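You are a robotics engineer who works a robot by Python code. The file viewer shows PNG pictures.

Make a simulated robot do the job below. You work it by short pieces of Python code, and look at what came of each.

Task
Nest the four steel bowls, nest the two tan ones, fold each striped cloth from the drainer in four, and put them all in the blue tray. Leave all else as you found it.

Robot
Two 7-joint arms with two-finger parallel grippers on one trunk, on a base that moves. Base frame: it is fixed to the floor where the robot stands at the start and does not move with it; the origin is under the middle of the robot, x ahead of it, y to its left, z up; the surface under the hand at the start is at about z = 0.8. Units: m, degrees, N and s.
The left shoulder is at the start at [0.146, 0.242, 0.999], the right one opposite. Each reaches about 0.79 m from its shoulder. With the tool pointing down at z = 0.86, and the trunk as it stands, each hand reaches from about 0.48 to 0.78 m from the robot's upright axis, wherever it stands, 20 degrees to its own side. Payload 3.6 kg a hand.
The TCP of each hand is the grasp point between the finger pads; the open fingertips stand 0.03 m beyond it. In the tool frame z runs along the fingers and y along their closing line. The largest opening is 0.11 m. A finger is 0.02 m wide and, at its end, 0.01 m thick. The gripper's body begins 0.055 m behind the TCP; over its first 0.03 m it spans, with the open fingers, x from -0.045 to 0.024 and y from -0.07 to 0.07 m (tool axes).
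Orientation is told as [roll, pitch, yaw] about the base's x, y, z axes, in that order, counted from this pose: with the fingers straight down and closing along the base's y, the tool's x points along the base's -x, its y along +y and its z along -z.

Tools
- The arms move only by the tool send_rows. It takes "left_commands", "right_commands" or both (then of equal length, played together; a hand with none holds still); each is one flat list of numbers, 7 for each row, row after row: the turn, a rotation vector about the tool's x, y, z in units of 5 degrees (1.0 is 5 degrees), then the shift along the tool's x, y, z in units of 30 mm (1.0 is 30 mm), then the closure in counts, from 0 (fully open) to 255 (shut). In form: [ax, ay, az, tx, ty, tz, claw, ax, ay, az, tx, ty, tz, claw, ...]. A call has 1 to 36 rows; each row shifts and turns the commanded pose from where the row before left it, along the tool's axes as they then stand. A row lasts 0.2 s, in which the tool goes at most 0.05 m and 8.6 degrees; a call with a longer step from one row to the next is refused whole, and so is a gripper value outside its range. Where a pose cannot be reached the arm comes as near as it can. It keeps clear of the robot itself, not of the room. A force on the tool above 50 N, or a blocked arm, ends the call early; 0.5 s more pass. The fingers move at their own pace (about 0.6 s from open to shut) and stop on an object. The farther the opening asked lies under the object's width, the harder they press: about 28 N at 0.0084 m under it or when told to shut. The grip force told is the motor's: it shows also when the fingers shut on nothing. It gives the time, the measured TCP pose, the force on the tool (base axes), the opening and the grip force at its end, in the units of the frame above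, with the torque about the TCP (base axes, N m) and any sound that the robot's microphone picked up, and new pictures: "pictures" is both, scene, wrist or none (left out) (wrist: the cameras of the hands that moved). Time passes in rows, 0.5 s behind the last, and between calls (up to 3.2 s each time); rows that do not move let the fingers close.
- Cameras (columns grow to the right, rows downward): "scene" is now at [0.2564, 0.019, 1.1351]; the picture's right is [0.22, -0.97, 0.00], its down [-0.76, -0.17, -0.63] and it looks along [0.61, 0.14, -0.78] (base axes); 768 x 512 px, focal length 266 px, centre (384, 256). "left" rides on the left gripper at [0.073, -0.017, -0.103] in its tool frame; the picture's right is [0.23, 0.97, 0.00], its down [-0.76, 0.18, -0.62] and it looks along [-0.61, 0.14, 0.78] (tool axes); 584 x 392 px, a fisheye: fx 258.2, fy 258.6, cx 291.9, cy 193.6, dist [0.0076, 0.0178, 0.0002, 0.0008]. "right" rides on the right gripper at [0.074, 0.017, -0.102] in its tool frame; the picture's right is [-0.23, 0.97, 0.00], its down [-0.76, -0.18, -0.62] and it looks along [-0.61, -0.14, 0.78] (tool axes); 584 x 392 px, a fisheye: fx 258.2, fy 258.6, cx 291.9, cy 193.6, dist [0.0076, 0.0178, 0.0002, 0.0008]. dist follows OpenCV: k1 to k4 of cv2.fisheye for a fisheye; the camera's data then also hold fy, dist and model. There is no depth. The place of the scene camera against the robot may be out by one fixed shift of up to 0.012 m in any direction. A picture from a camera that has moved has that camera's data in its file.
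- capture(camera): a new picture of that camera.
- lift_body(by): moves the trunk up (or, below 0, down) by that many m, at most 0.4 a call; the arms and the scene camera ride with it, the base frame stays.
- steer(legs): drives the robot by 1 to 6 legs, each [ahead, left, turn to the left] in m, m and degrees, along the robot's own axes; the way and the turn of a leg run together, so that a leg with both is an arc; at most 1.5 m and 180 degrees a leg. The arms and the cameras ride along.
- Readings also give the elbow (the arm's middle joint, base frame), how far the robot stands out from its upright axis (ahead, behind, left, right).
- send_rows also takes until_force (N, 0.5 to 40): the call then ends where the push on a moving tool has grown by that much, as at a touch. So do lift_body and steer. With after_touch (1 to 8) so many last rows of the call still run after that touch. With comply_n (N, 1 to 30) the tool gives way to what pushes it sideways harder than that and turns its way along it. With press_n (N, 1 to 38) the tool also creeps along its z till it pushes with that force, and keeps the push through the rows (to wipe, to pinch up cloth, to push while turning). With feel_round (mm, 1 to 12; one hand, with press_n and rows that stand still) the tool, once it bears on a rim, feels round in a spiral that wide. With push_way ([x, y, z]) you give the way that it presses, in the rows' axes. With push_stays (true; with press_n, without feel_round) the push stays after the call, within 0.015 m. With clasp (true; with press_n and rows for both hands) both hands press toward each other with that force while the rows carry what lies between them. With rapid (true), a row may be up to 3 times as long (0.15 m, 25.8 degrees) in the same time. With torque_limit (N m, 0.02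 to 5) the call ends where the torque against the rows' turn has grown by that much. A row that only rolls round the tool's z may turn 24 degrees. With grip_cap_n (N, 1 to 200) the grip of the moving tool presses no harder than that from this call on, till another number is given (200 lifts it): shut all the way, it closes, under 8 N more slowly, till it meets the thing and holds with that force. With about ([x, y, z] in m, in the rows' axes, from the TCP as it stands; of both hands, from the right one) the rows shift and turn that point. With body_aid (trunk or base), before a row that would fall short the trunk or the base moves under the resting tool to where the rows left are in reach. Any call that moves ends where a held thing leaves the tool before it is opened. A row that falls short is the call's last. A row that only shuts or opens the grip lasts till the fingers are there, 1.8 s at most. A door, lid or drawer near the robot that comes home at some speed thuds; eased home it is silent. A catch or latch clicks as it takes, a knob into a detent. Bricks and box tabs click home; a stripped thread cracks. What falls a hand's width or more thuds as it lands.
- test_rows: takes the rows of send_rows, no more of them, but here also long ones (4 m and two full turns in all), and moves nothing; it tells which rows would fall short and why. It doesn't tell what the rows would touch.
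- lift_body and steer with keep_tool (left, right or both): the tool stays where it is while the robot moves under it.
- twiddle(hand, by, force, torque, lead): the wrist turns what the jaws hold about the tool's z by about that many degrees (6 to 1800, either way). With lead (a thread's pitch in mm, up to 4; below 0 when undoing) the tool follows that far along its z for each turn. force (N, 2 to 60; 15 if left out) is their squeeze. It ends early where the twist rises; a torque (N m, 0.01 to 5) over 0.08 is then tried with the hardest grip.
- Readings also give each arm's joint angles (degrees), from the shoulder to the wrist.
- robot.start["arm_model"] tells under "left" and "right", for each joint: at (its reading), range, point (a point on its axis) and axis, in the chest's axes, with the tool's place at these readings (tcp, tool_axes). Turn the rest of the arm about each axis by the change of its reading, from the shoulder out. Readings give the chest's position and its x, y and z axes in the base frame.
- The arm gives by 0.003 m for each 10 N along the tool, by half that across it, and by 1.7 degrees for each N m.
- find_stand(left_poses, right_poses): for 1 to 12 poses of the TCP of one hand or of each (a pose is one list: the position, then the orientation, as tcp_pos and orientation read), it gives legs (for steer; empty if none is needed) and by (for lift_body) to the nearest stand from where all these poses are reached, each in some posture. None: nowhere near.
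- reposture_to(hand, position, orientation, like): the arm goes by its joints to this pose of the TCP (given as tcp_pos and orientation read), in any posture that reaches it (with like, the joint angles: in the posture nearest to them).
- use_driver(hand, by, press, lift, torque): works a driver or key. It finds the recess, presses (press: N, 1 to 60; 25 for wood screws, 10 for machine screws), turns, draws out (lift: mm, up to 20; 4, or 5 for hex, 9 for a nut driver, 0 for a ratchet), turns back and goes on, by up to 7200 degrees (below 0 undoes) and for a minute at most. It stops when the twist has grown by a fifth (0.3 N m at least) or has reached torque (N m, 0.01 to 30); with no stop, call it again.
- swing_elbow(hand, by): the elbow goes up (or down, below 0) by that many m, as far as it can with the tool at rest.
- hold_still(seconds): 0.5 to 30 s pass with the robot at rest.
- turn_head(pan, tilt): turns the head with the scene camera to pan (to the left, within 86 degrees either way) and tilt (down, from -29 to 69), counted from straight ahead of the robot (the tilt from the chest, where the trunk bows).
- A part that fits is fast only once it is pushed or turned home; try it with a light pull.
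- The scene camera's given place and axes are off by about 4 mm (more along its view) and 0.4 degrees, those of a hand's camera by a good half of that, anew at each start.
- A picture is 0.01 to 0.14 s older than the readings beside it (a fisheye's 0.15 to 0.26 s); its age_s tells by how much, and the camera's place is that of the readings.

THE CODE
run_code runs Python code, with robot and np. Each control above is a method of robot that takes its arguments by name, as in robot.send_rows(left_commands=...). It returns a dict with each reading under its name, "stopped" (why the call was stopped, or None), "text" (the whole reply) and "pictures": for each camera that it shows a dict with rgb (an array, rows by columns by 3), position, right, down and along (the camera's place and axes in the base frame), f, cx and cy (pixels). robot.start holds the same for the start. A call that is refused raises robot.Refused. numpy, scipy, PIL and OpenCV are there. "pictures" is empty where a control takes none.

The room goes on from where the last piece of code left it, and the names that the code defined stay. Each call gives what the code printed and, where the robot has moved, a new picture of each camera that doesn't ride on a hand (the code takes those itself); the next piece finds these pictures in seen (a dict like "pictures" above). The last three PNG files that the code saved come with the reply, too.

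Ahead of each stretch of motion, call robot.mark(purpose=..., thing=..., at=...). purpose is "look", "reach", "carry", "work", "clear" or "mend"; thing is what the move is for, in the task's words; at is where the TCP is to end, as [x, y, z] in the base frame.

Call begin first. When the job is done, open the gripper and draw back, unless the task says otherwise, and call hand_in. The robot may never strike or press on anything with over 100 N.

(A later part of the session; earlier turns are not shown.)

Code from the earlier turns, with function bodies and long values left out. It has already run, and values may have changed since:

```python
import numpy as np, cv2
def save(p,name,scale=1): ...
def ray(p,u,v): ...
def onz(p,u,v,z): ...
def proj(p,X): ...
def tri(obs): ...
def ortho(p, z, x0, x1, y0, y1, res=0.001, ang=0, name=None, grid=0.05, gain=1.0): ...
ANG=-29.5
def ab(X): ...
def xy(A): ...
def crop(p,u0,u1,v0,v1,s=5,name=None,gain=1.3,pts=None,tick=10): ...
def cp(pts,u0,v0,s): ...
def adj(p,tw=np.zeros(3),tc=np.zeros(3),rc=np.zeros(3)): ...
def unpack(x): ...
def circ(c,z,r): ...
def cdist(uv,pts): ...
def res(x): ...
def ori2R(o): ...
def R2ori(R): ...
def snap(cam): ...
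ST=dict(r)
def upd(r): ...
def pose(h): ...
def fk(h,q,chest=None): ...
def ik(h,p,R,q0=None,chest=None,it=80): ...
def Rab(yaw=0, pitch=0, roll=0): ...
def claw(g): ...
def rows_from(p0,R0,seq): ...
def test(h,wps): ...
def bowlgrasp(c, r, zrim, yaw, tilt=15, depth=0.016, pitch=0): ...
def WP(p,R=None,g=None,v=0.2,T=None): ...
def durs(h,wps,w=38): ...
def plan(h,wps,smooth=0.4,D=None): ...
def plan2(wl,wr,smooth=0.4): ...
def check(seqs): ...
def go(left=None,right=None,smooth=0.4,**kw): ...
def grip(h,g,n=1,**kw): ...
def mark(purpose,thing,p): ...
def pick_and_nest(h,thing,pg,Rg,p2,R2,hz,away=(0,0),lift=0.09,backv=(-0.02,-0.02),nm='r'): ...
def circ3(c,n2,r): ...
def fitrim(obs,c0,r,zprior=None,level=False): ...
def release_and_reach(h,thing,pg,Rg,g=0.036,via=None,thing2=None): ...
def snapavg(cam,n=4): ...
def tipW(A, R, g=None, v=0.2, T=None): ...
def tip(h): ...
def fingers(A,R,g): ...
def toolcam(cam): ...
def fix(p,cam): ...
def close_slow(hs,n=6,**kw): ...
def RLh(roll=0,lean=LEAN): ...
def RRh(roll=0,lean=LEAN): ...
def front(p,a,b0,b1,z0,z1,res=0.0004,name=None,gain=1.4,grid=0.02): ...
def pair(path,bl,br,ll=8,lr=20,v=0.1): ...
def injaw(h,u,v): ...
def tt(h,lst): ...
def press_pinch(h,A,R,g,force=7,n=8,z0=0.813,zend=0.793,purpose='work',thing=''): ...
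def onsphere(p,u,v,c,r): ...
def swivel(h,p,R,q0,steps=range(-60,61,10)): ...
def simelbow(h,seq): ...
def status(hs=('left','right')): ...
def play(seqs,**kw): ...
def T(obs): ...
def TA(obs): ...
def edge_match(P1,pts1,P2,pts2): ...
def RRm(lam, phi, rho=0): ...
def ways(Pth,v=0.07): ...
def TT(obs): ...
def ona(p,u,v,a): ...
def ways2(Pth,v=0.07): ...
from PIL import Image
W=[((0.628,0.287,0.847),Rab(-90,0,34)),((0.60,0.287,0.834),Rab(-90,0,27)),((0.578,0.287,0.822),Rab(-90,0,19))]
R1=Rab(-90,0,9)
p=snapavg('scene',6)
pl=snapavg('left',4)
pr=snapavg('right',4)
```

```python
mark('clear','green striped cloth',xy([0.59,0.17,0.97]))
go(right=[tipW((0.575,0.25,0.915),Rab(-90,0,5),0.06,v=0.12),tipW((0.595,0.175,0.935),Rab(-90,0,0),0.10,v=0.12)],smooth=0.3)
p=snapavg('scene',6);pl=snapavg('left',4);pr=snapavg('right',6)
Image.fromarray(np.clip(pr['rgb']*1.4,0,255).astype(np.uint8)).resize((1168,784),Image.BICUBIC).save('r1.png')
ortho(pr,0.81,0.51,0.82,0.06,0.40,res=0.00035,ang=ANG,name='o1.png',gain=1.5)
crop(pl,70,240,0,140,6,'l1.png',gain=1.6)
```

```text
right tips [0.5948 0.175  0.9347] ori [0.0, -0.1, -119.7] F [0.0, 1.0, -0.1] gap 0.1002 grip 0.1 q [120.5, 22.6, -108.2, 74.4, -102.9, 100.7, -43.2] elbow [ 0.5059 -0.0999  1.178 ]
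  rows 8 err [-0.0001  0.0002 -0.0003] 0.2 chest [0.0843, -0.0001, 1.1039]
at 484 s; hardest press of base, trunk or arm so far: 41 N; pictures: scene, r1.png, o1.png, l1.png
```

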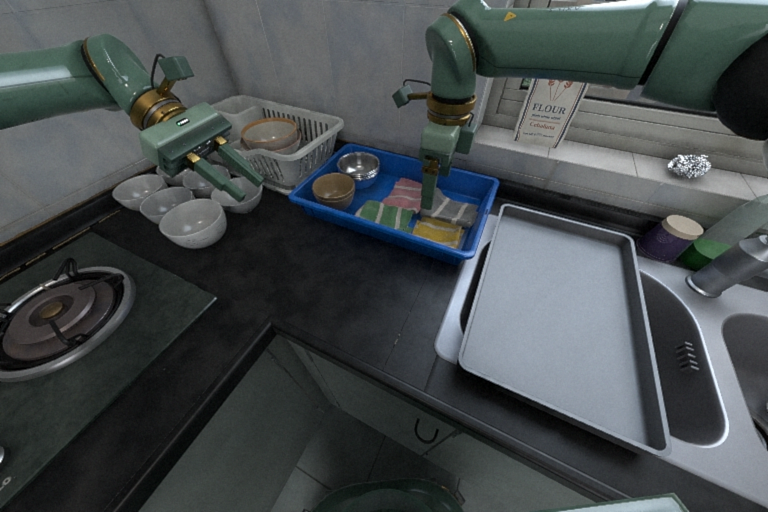

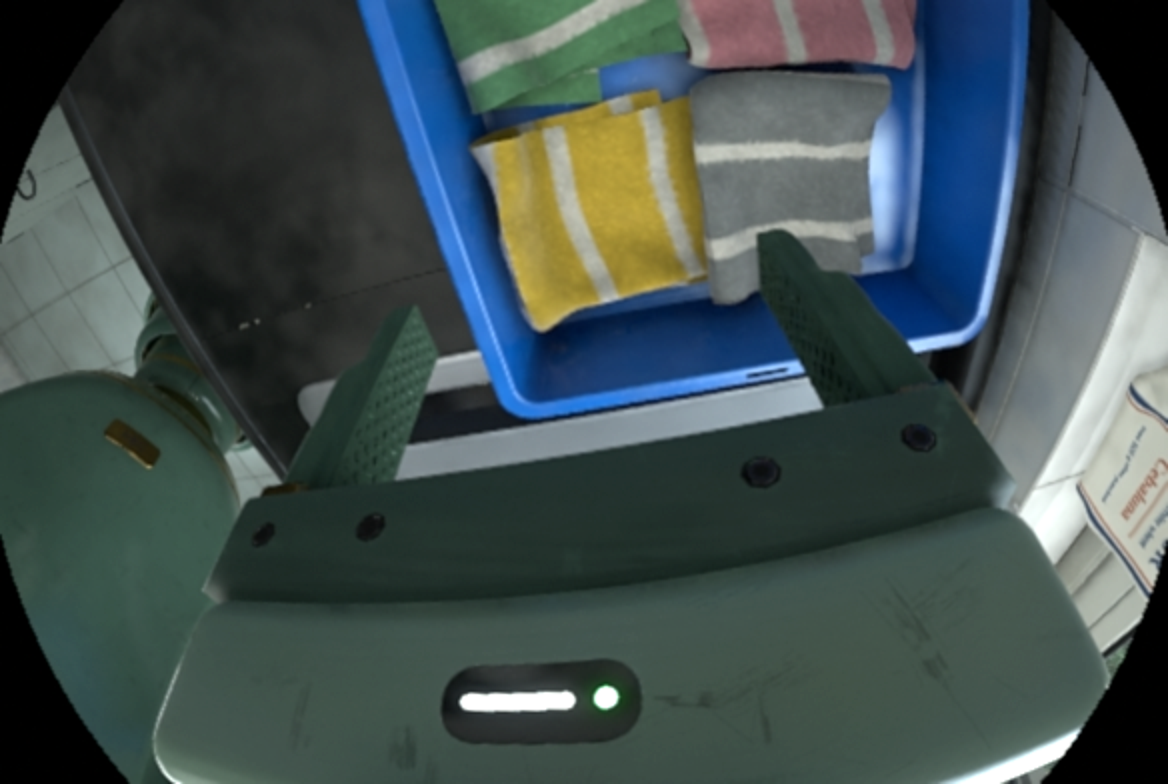

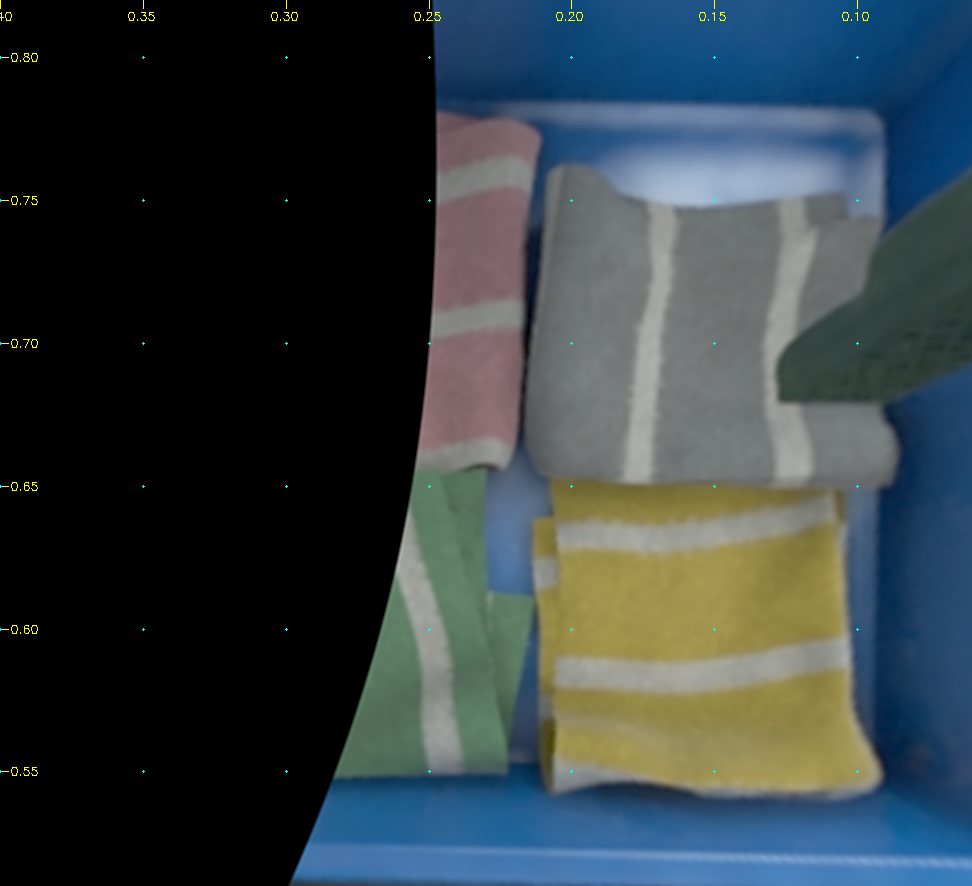

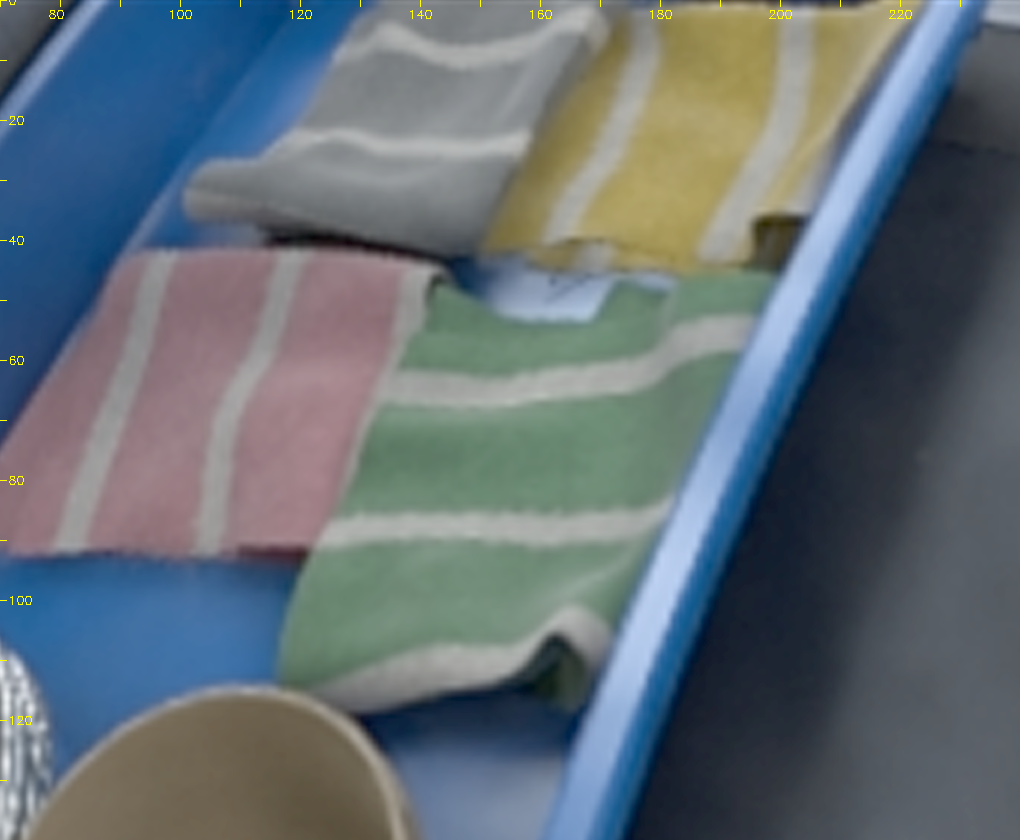

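```python
crop(pr,220,370,0,90,7,'r1.png',gain=1.6)
ortho(pr,0.806,0.54,0.68,0.17,0.27,res=0.00015,ang=ANG,name='o1.png',gain=1.6)
for nm,uv in dict(corner=(299.5,50.5),meet=(299.5,35.5),top=(343,26),spine=(238,56),yel=(300,51.5),yelc=(329,45)).items(): print(nm,ab(onz(pr,*uv,0.806)))
Rs=Rab(-180,0,20); gs=0.07
def cA(a,b,z): 
    c=xy([a,b,z])+(gs/2+0.01)*Rs[:,1]
    return ab(c)
print(cA(0.598,0.2245,0.805), ab(Rs[:,2]),ab(Rs[:,1]))
print(tt('right',[(cA(0.598,0.2245,0.88),Rab(-150,0,15)),(cA(0.598,0.2245,0.825),Rs),(cA(0.598,0.2245,0.80),Rs),(cA(0.635,0.2265,0.80),Rs),(cA(0.635,0.2265,0.88),Rs)]))
```

```text
corner [0.6103 0.2124 0.806 ]
meet [0.6136 0.2271 0.806 ]
top [0.6565 0.2286 0.806 ]
spine [0.5505 0.2227 0.806 ]
yel [0.6105 0.2113 0.806 ]
yelc [0.6395 0.2121 0.806 ]
[0.598  0.1822 0.8204] [ 0.     -0.342  -0.9397] [ 0.     -0.9397  0.342 ]
every row is in reach
at 484 s; hardest press of base, trunk or arm so far: 41 N; pictures: scene, r1.png, o1.png
```

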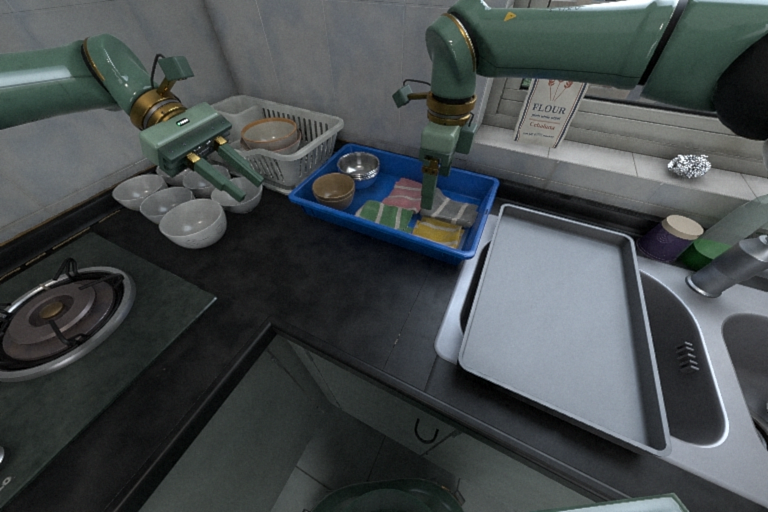

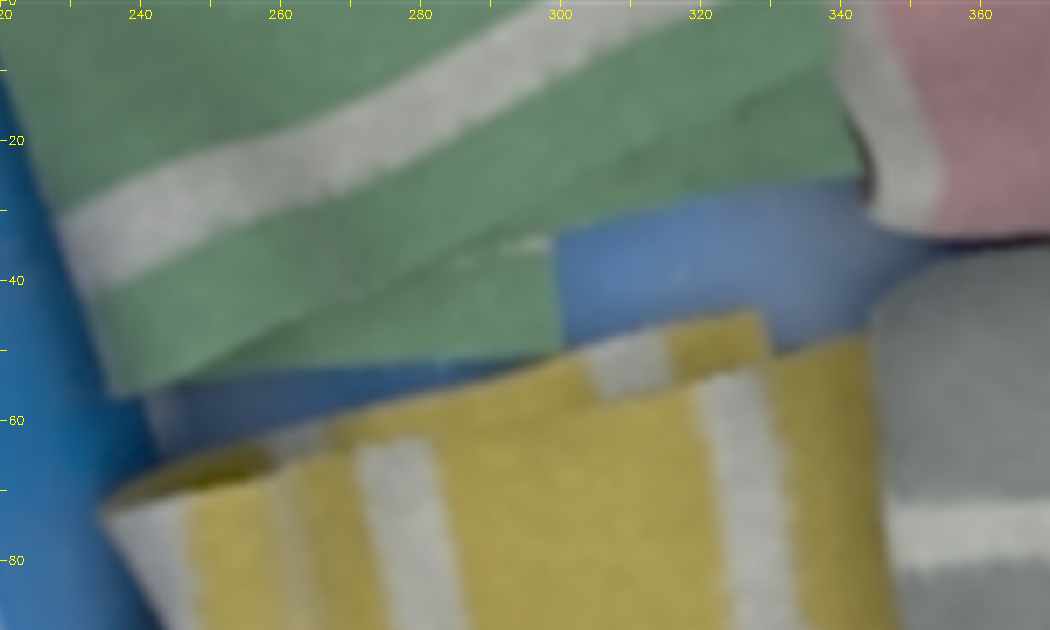

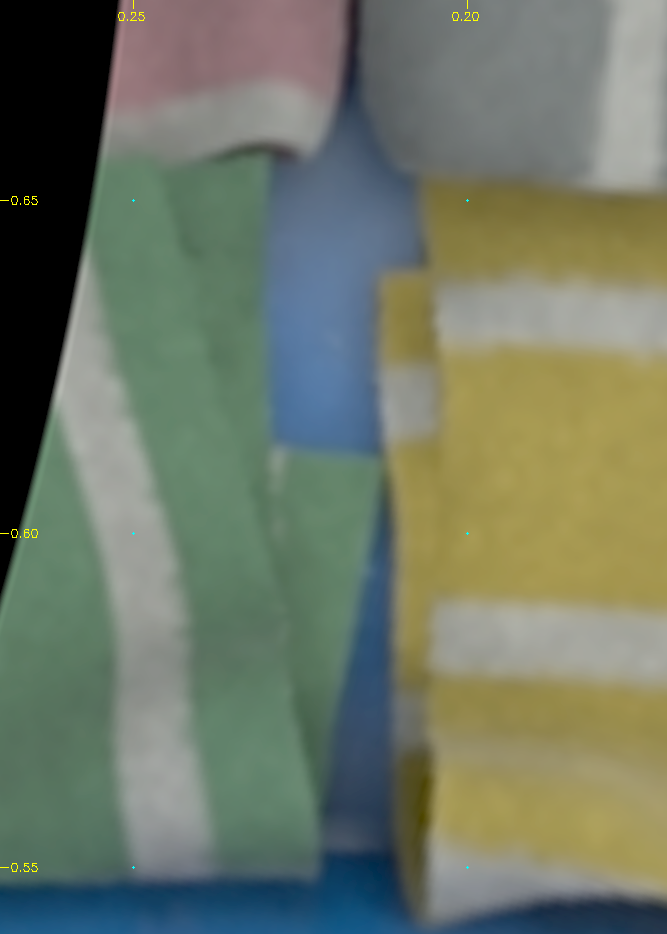

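```python
mark('mend','green striped cloth',xy(cA(0.599,0.2235,0.805))-0.03*Rs[:,2])
go(right=[tipW(cA(0.599,0.2235,0.875),Rab(-160,0,16),gs,v=0.12),tipW(cA(0.599,0.2235,0.820),Rs,gs,v=0.08)],smooth=0.3)
pr=snapavg('right',6);pl=snapavg('left',4)
Image.fromarray(np.clip(pr['rgb']*1.4,0,255).astype(np.uint8)).resize((1168,784),Image.BICUBIC).save('r1.png')
ortho(pr,0.806,0.54,0.68,0.15,0.29,res=0.00015,ang=ANG,name='o1.png',gain=1.8)
for z in (0.82,0.805):
    for a in (0.589,0.609): print(z,a,proj(pr,xy([a,0.2235,z])),proj(pr,xy([a,0.2235-0.0094,z+0.0034])))
crop(pr,150,330,40,200,6,'r2.png',gain=1.8)
```

```text
right tips [0.5984 0.1808 0.836 ] ori [20.0, -0.1, 150.3] F [-0.5, 0.6, 0.1] gap 0.0691 grip 0.0 q [107.8, 3.2, -116.1, 47.5, -113.0, 114.2, 33.0] elbow [0.4768 0.0018 1.1109]
  rows 15 err [-0.0006 -0.0001  0.0006] 0.2 chest [0.0841, -0.0001, 1.1039]
0.82 0.589 [[227.7962 175.2269]] [[242.1184 172.0643]]
0.82 0.609 [[216.1252 148.936 ]] [[231.1227 145.0747]]
0.805 0.589 [[225.1386 165.0995]] [[238.3794 162.0075]]
0.805 0.609 [[214.3834 140.3277]] [[228.1672 136.6258]]
at 487 s; hardest press of base, trunk or arm so far: 41 N; pictures: scene, r1.png, o1.png, r2.png
```

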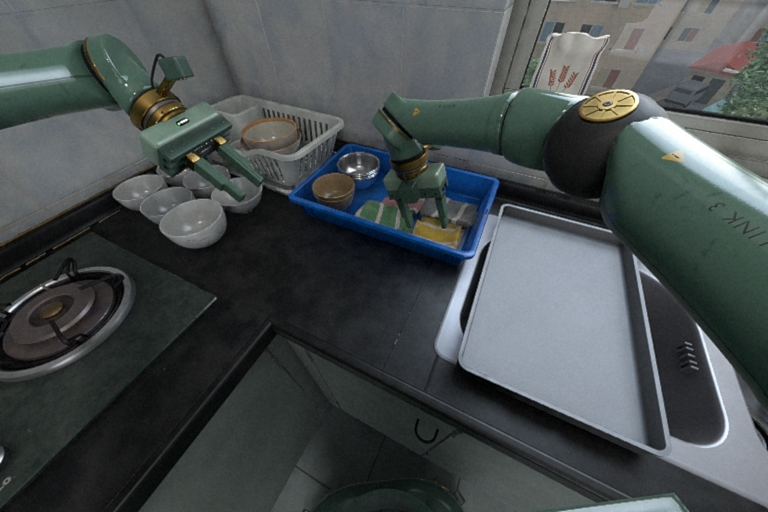

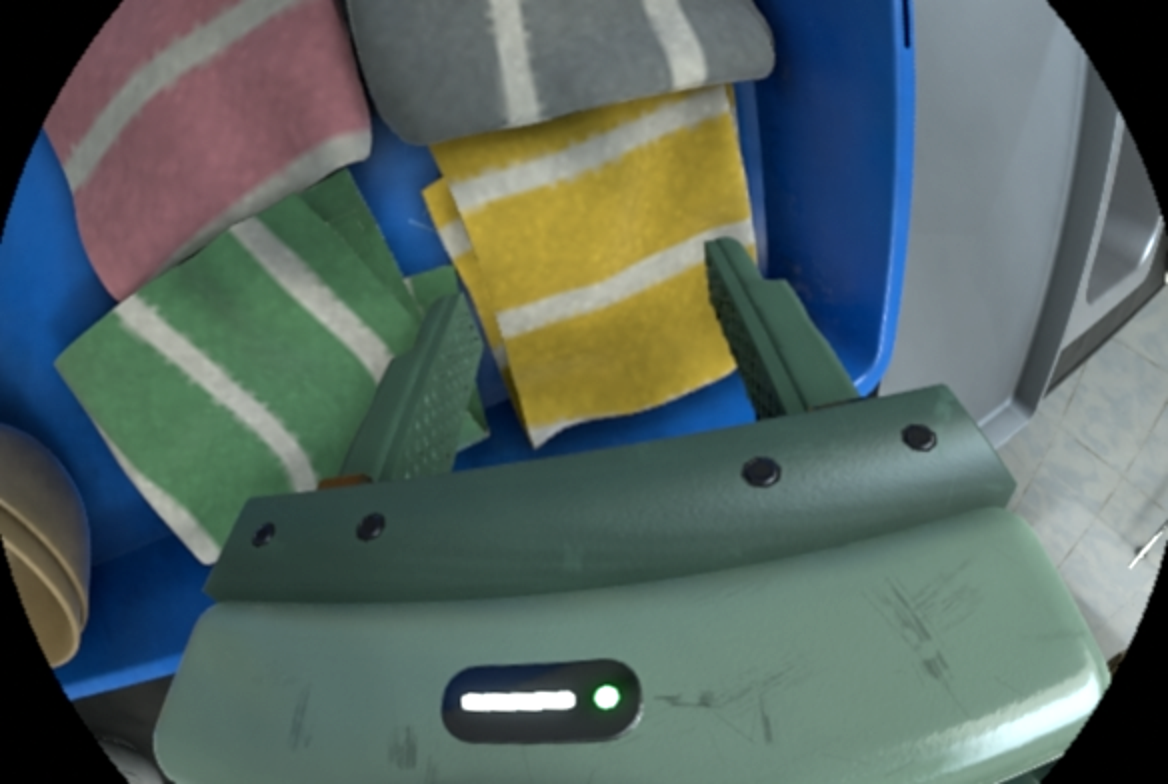

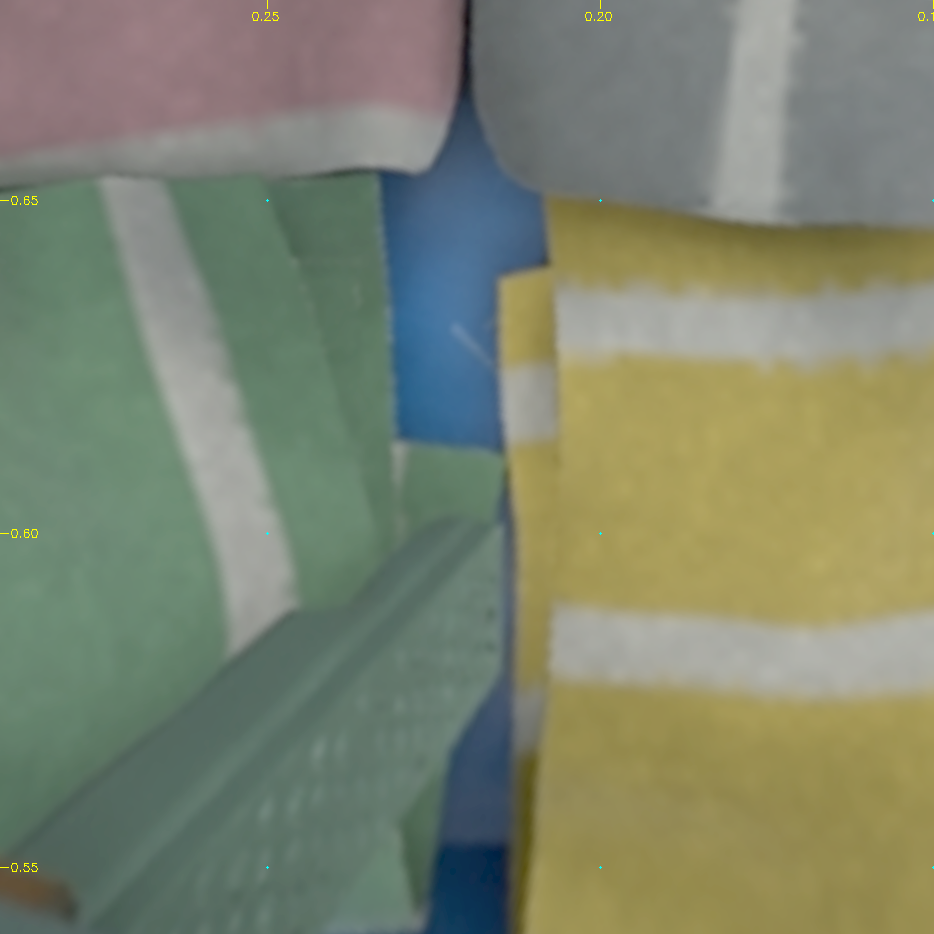

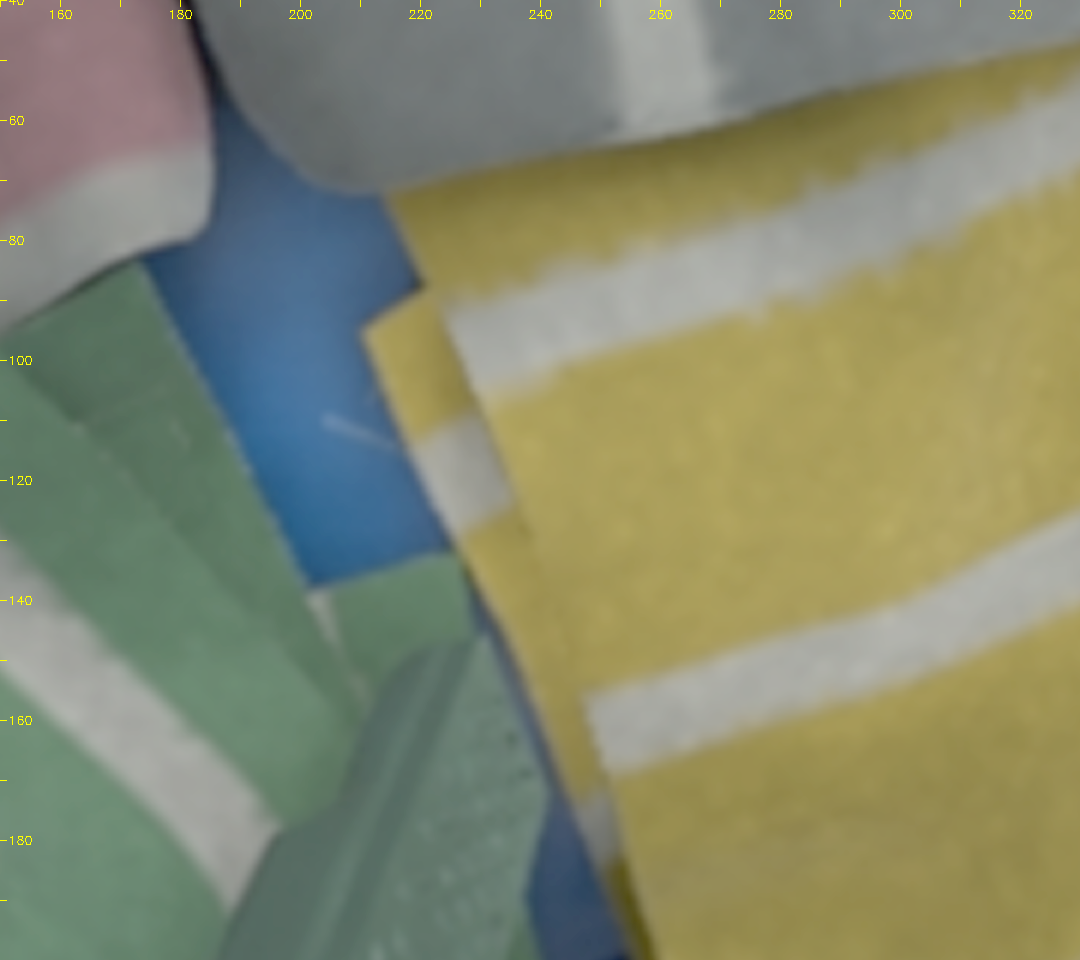

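```python
mark('mend','green striped cloth',xy(cA(0.636,0.227,0.805))-0.03*Rs[:,2])
go(right=[tipW(cA(0.600,0.2245,0.797),Rs,gs,v=0.02)],smooth=0,until_force=2.5,quiet=True)
t=tip('right');print('touch',t,ST['right_wrist_force'],'contact z',t[2]-0.0154)
d=(xy([0.036,0.003,0])-xy([0,0,0]))
dl=Rs.T@d/0.03
n=7
rows=[0,0,0,0,0,0,claw(gs)]*2+[0,0,0,dl[0]/n,dl[1]/n,dl[2]/n,claw(gs)]*n
r=upd(robot.send_rows(right_commands=[float(x) for x in rows],press_n=4))
print(r['stopped']);status(['right'])
pr=snapavg('right',6);pl=snapavg('left',4)
Image.fromarray(np.clip(pr['rgb']*1.4,0,255).astype(np.uint8)).resize((1168,784),Image.BICUBIC).save('r1.png')
crop(pl,70,240,0,140,6,'l1.png',gain=1.6)
p=snapavg('scene',6)
crop(p,340,470,160,260,8,'s1.png',gain=1.5)
```

```text
STOPPED stopped in row 6 (right hand): the force on the tool changed by as much as was asked; the commanded pose now lies on the row's line, as far along as the tool got
touch [0.5996 0.1819 0.8193] [0.3, 0.9, 0.7] contact z 0.8038915280463989
None
right tips [0.6357 0.1849 0.8177] ori [19.6, 0.0, 150.4] F [-0.6, 0.7, 3.6] gap 0.0687 grip 0.1 q [100.2, -7.8, -120.0, 16.7, -112.8, 115.9, 14.3] elbow [0.44   0.0489 1.0681]
at 491 s; hardest press of base, trunk or arm so far: 41 N; pictures: scene, r1.png, l1.png, s1.png
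```

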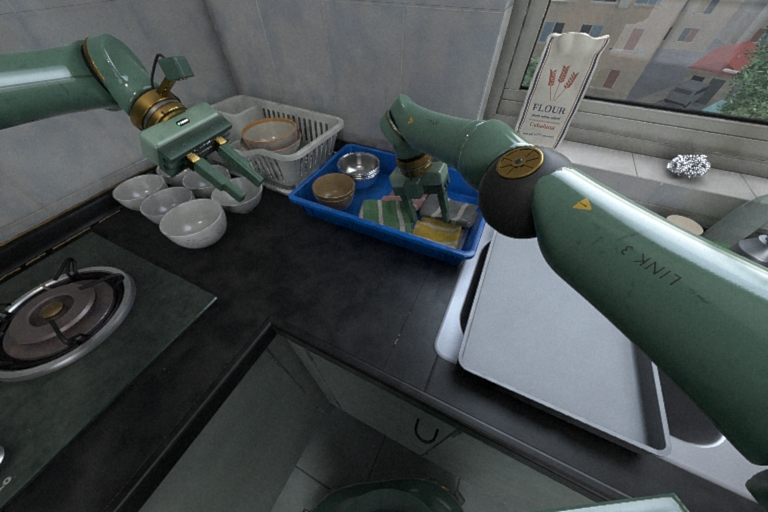

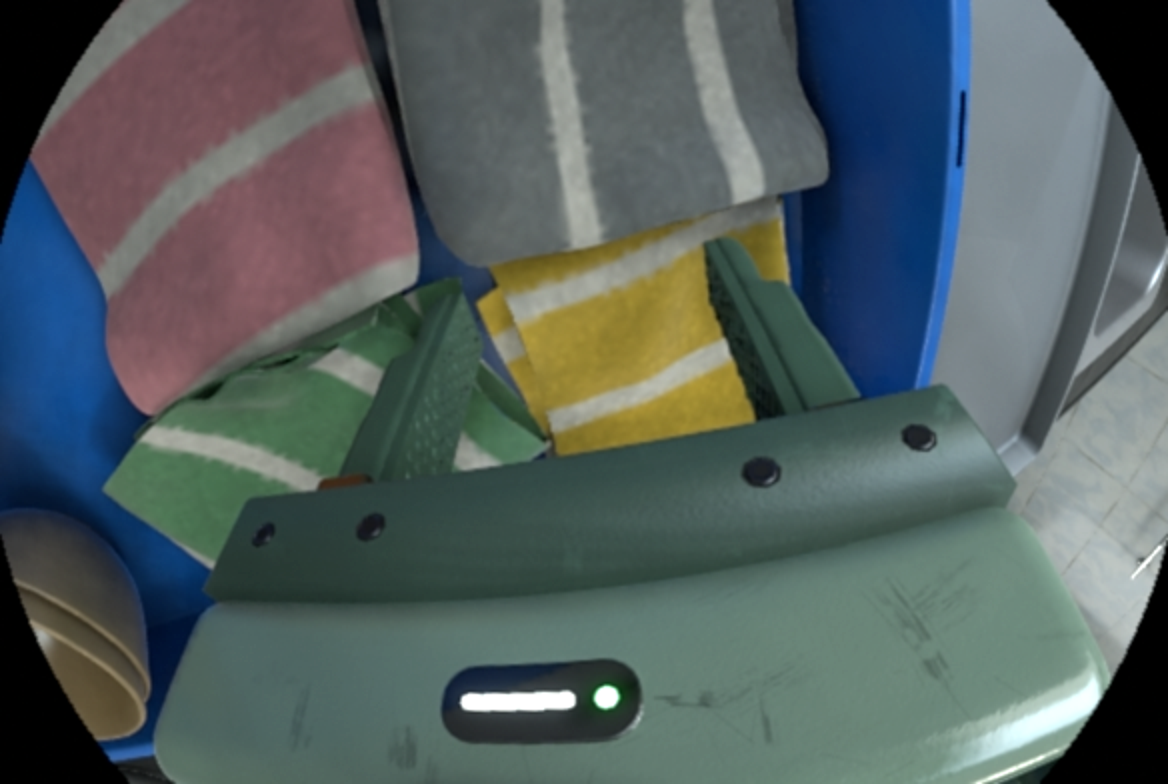

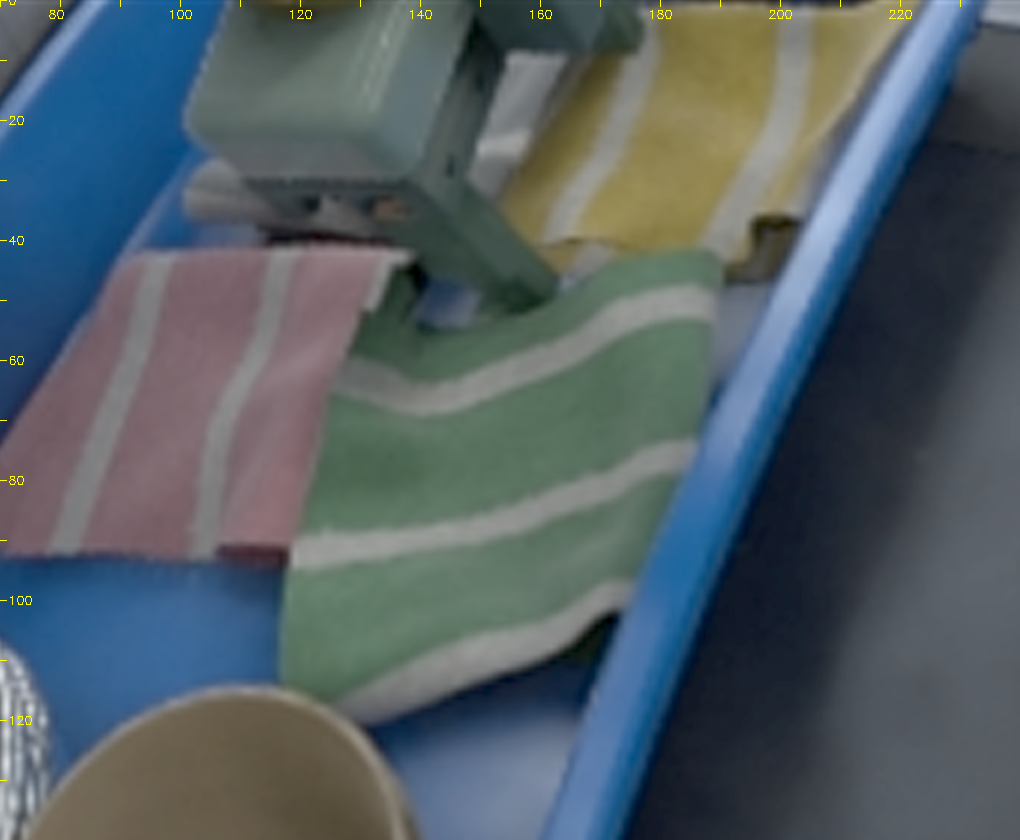

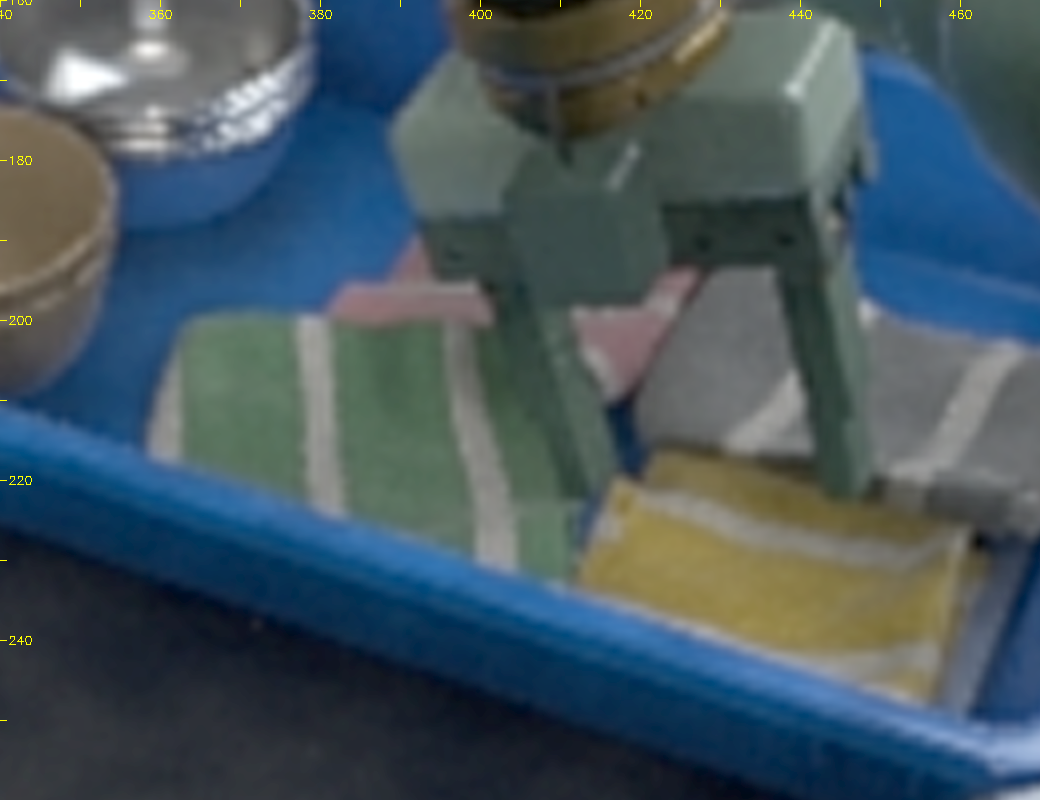

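```python
mark('clear','green striped cloth',xy([0.61,0.22,0.92]))
go(right=[tipW((0.634,0.183,0.845),Rs,gs,v=0.06),tipW((0.605,0.235,0.895),Rab(-180,0,8),0.09,v=0.1)],smooth=0.2)
pr=snapavg('right',6);pl=snapavg('left',4)
Image.fromarray(np.clip(pr['rgb']*1.4,0,255).astype(np.uint8)).resize((1168,784),Image.BICUBIC).save('r1.png')
ortho(pr,0.808,0.53,0.70,0.18,0.38,res=0.0002,ang=ANG,name='o1.png',gain=1.8)
crop(pl,70,240,0,140,6,'l1.png',gain=1.6)
```

```text
right tips [0.6048 0.2352 0.893 ] ori [8.5, -0.1, 150.7] F [-0.3, 0.9, 0.0] gap 0.0905 grip 0.0 q [111.6, 0.9, -109.9, 41.2, -109.0, 111.3, 31.0] elbow [0.4675 0.0126 1.1338]
  rows 8 err [ 0.0001  0.0004 -0.002 ] 0.5 chest [0.0842, 0.0, 1.1038]
at 494 s; hardest press of base, trunk or arm so far: 41 N; pictures: scene, r1.png, o1.png, l1.png
```

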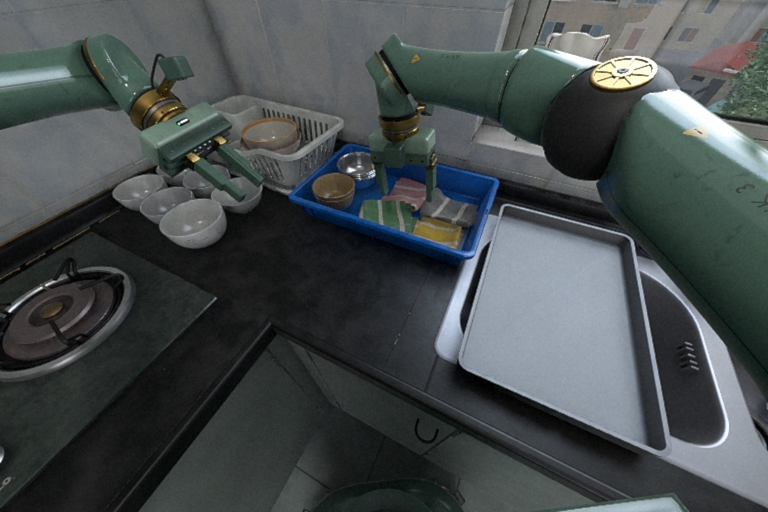

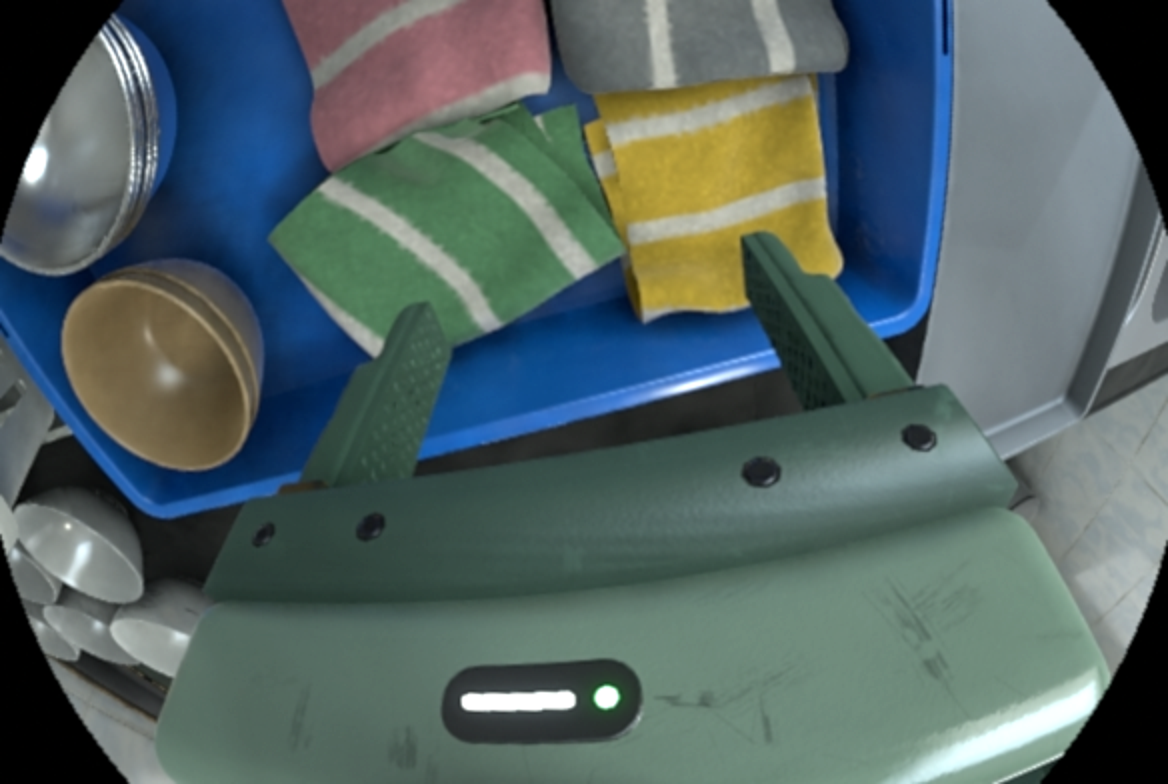

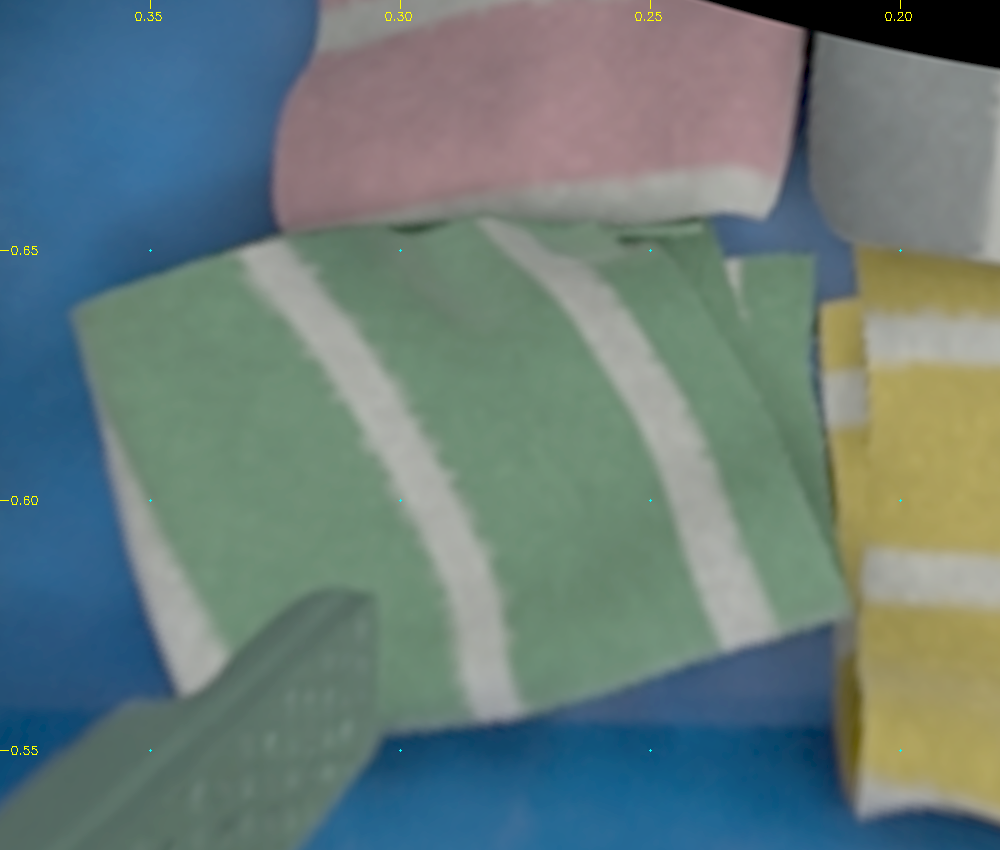

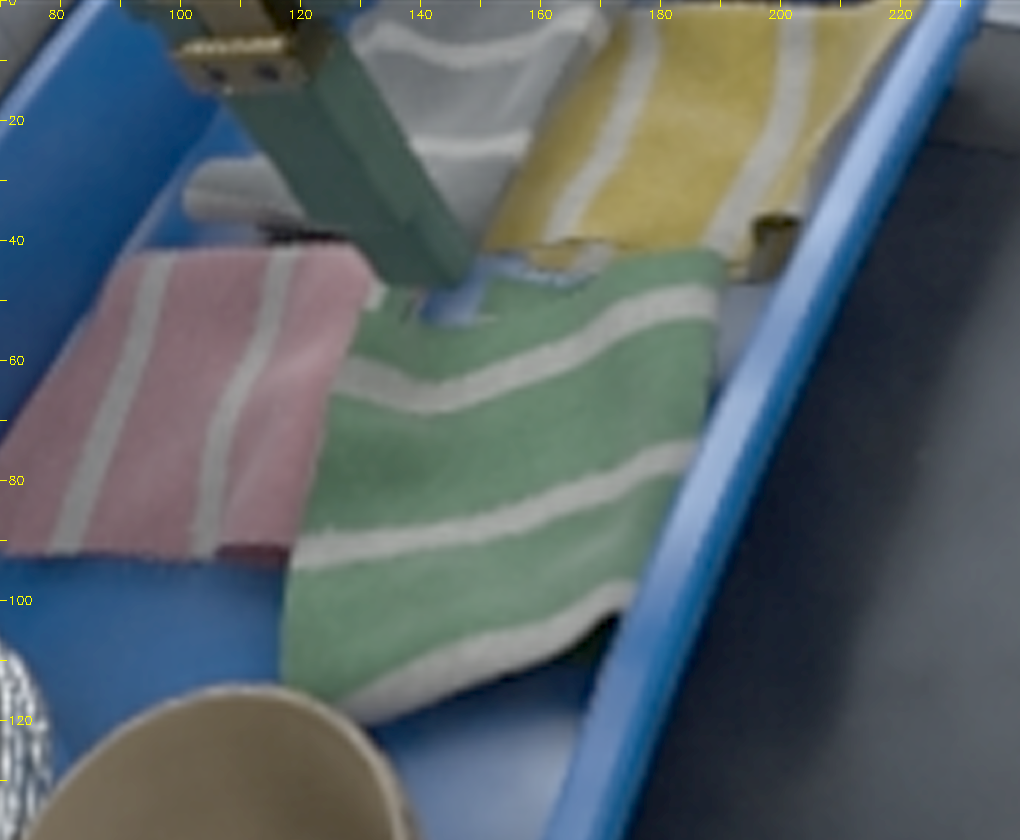

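```python
p=snapavg('scene',12);pl=snapavg('left',8);pr=snapavg('right',8)
crop(pr,190,310,30,110,9,'r1.png',gain=1.9)
crop(pl,110,170,30,80,18,'l1.png',gain=2.0)
crop(p,375,430,185,235,18,'s1.png',gain=1.9)
```

```text
at 494 s; hardest press of base, trunk or arm so far: 41 N; pictures: r1.png, l1.png, s1.png
```

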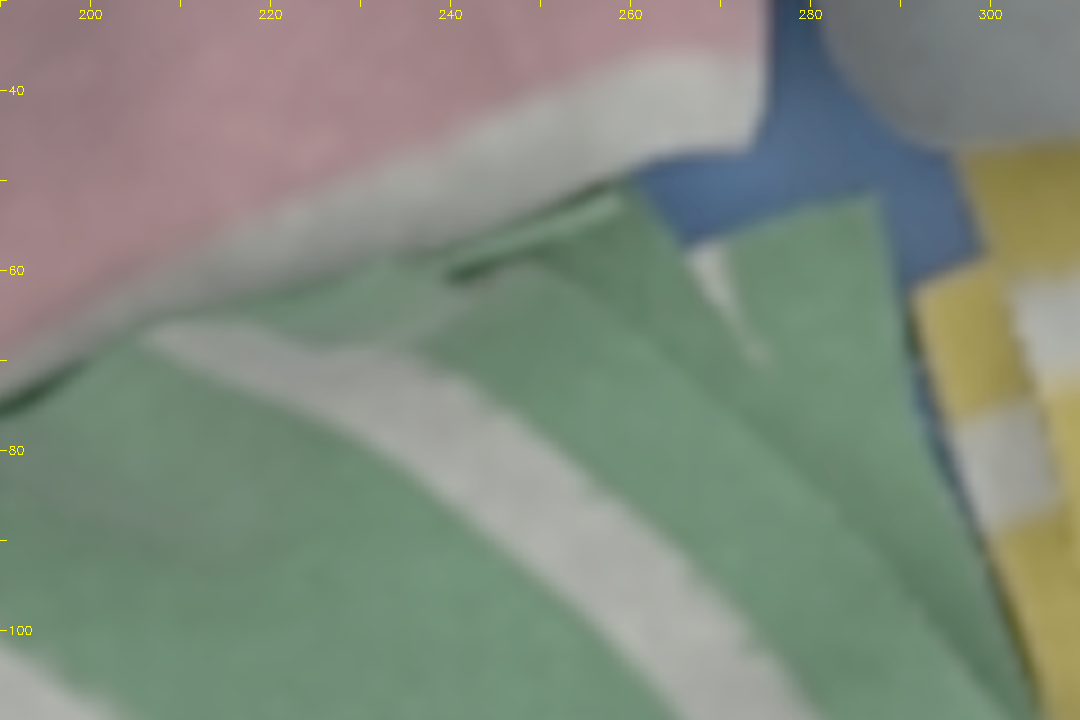

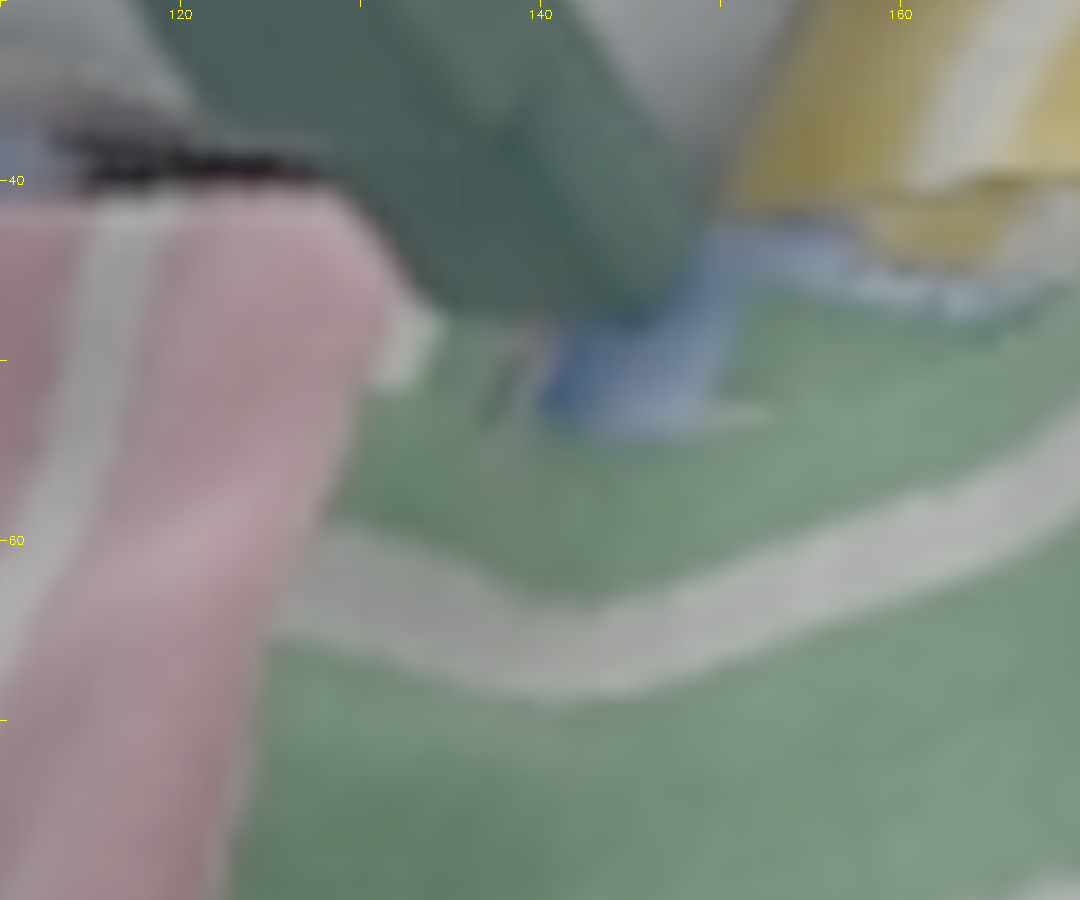

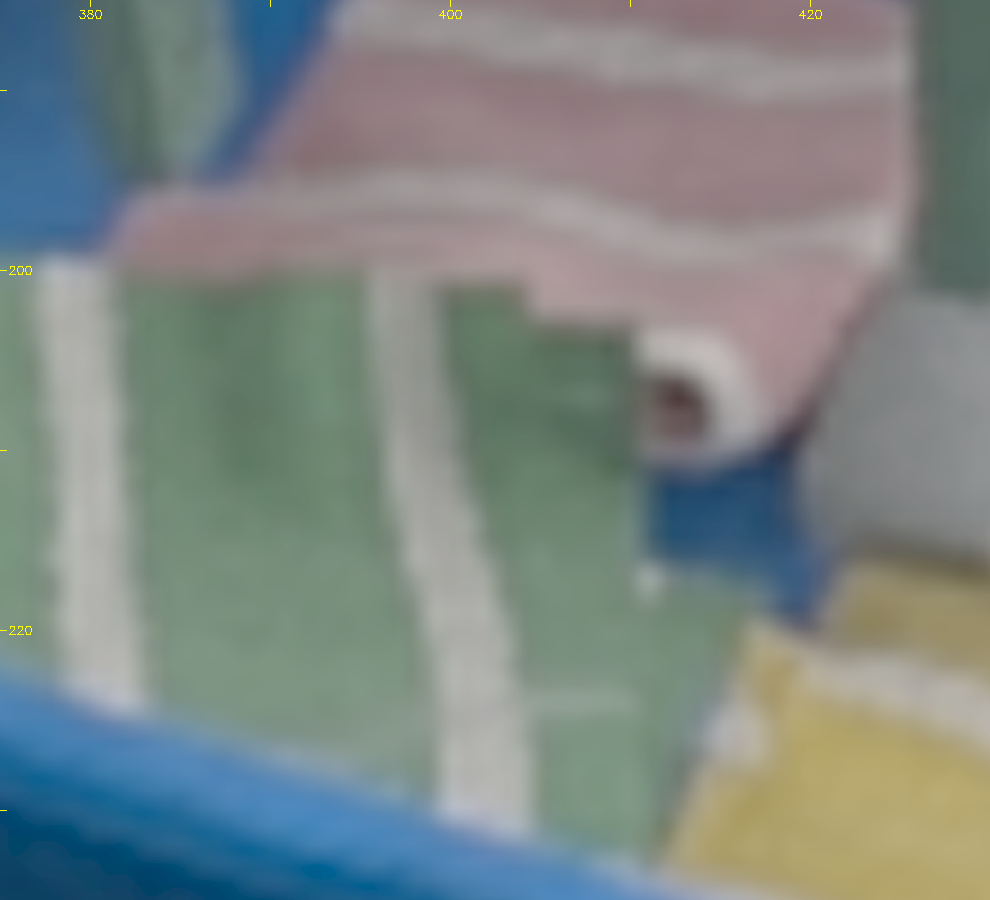

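```python
print('outer upper');c1=TA([(pr,239,61),(p,404.3,201)])
print('inner upper');c2=TA([(pr,259,52.5),(p,410.5,203)])
print('bottom');c3=TA([(pr,287.5,51),(p,417.5,218)])
print('stripe end');c4=TA([(pr,205,67),(p,395.5,200)])
print('stripe2 end');c5=TA([(pr,165,90),(p,379.5,199.3)])
print('pink spine end top');c6=TA([(pr,275,38),(p,414.5,204)])
print('fold end');c7=TA([(pr,135,119),(p,363,202)])
print('spine hem');c8=TA([(pr,313,126),(p,410,224)])
print(np.linalg.norm(c1-c3),np.linalg.norm(c2-c3))
```

```text
outer upper
[0.6553 0.2549 0.8373] [[-0.3, 0.2], [0.1, 0.0]]
inner upper
[0.6569 0.2397 0.835 ] [[-0.2, 0.1], [0.1, 0.0]]
bottom
[0.6488 0.2163 0.8028] [[-0.1, 0.1], [0.0, 0.0]]
stripe end
[0.6587 0.2799 0.8303] [[0.7, -0.5], [-0.3, -0.1]]
stripe2 end
[0.6524 0.3192 0.8242] [[-0.4, 0.2], [0.1, 0.1]]
pink spine end top
[0.6631 0.2285 0.8311] [[-3.5, 2.2], [1.3, 0.0]]
fold end
[0.6384 0.3599 0.8137] [[0.7, -0.4], [-0.3, -0.2]]
spine hem
[0.5886 0.2141 0.8348] [[-0.9, 0.5], [0.4, 0.1]]
0.052138020037382604 0.040600562282305484
at 494 s; hardest press of base, trunk or arm so far: 41 N; pictures: none, as the robot has not moved
```

```python
Rf=Rab(-90,-25,-10)
print(ab(Rf[:,2]),ab(Rf[:,1]),ab(Rf[:,0]))
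pts=[((0.635,0.25,0.885),Rab(-125,-15,-3)),((0.650,0.267,0.850),Rf),((0.650,0.267,0.823),Rf),((0.659,0.267,0.823),Rf),((0.61,0.24,0.87),Rf),((0.63,0.232,0.818),Rab(-105,-25,-20))]
print(tt('right',pts))
seq=plan2(None,[tipW(A,R,0.03) for A,R in pts],0)['right']
z,q=simelbow('right',seq);print(z.min(),np.round(q,0))
```

```text
[-0.1574  0.4226 -0.8925] [ 0.9848  0.     -0.1736] [0.0734 0.9063 0.4162]
every row is in reach
1.05 [ 93.  26. -89.  59. -90.  74. -37.]
at 494 s; hardest press of base, trunk or arm so far: 41 N; pictures: scene
```

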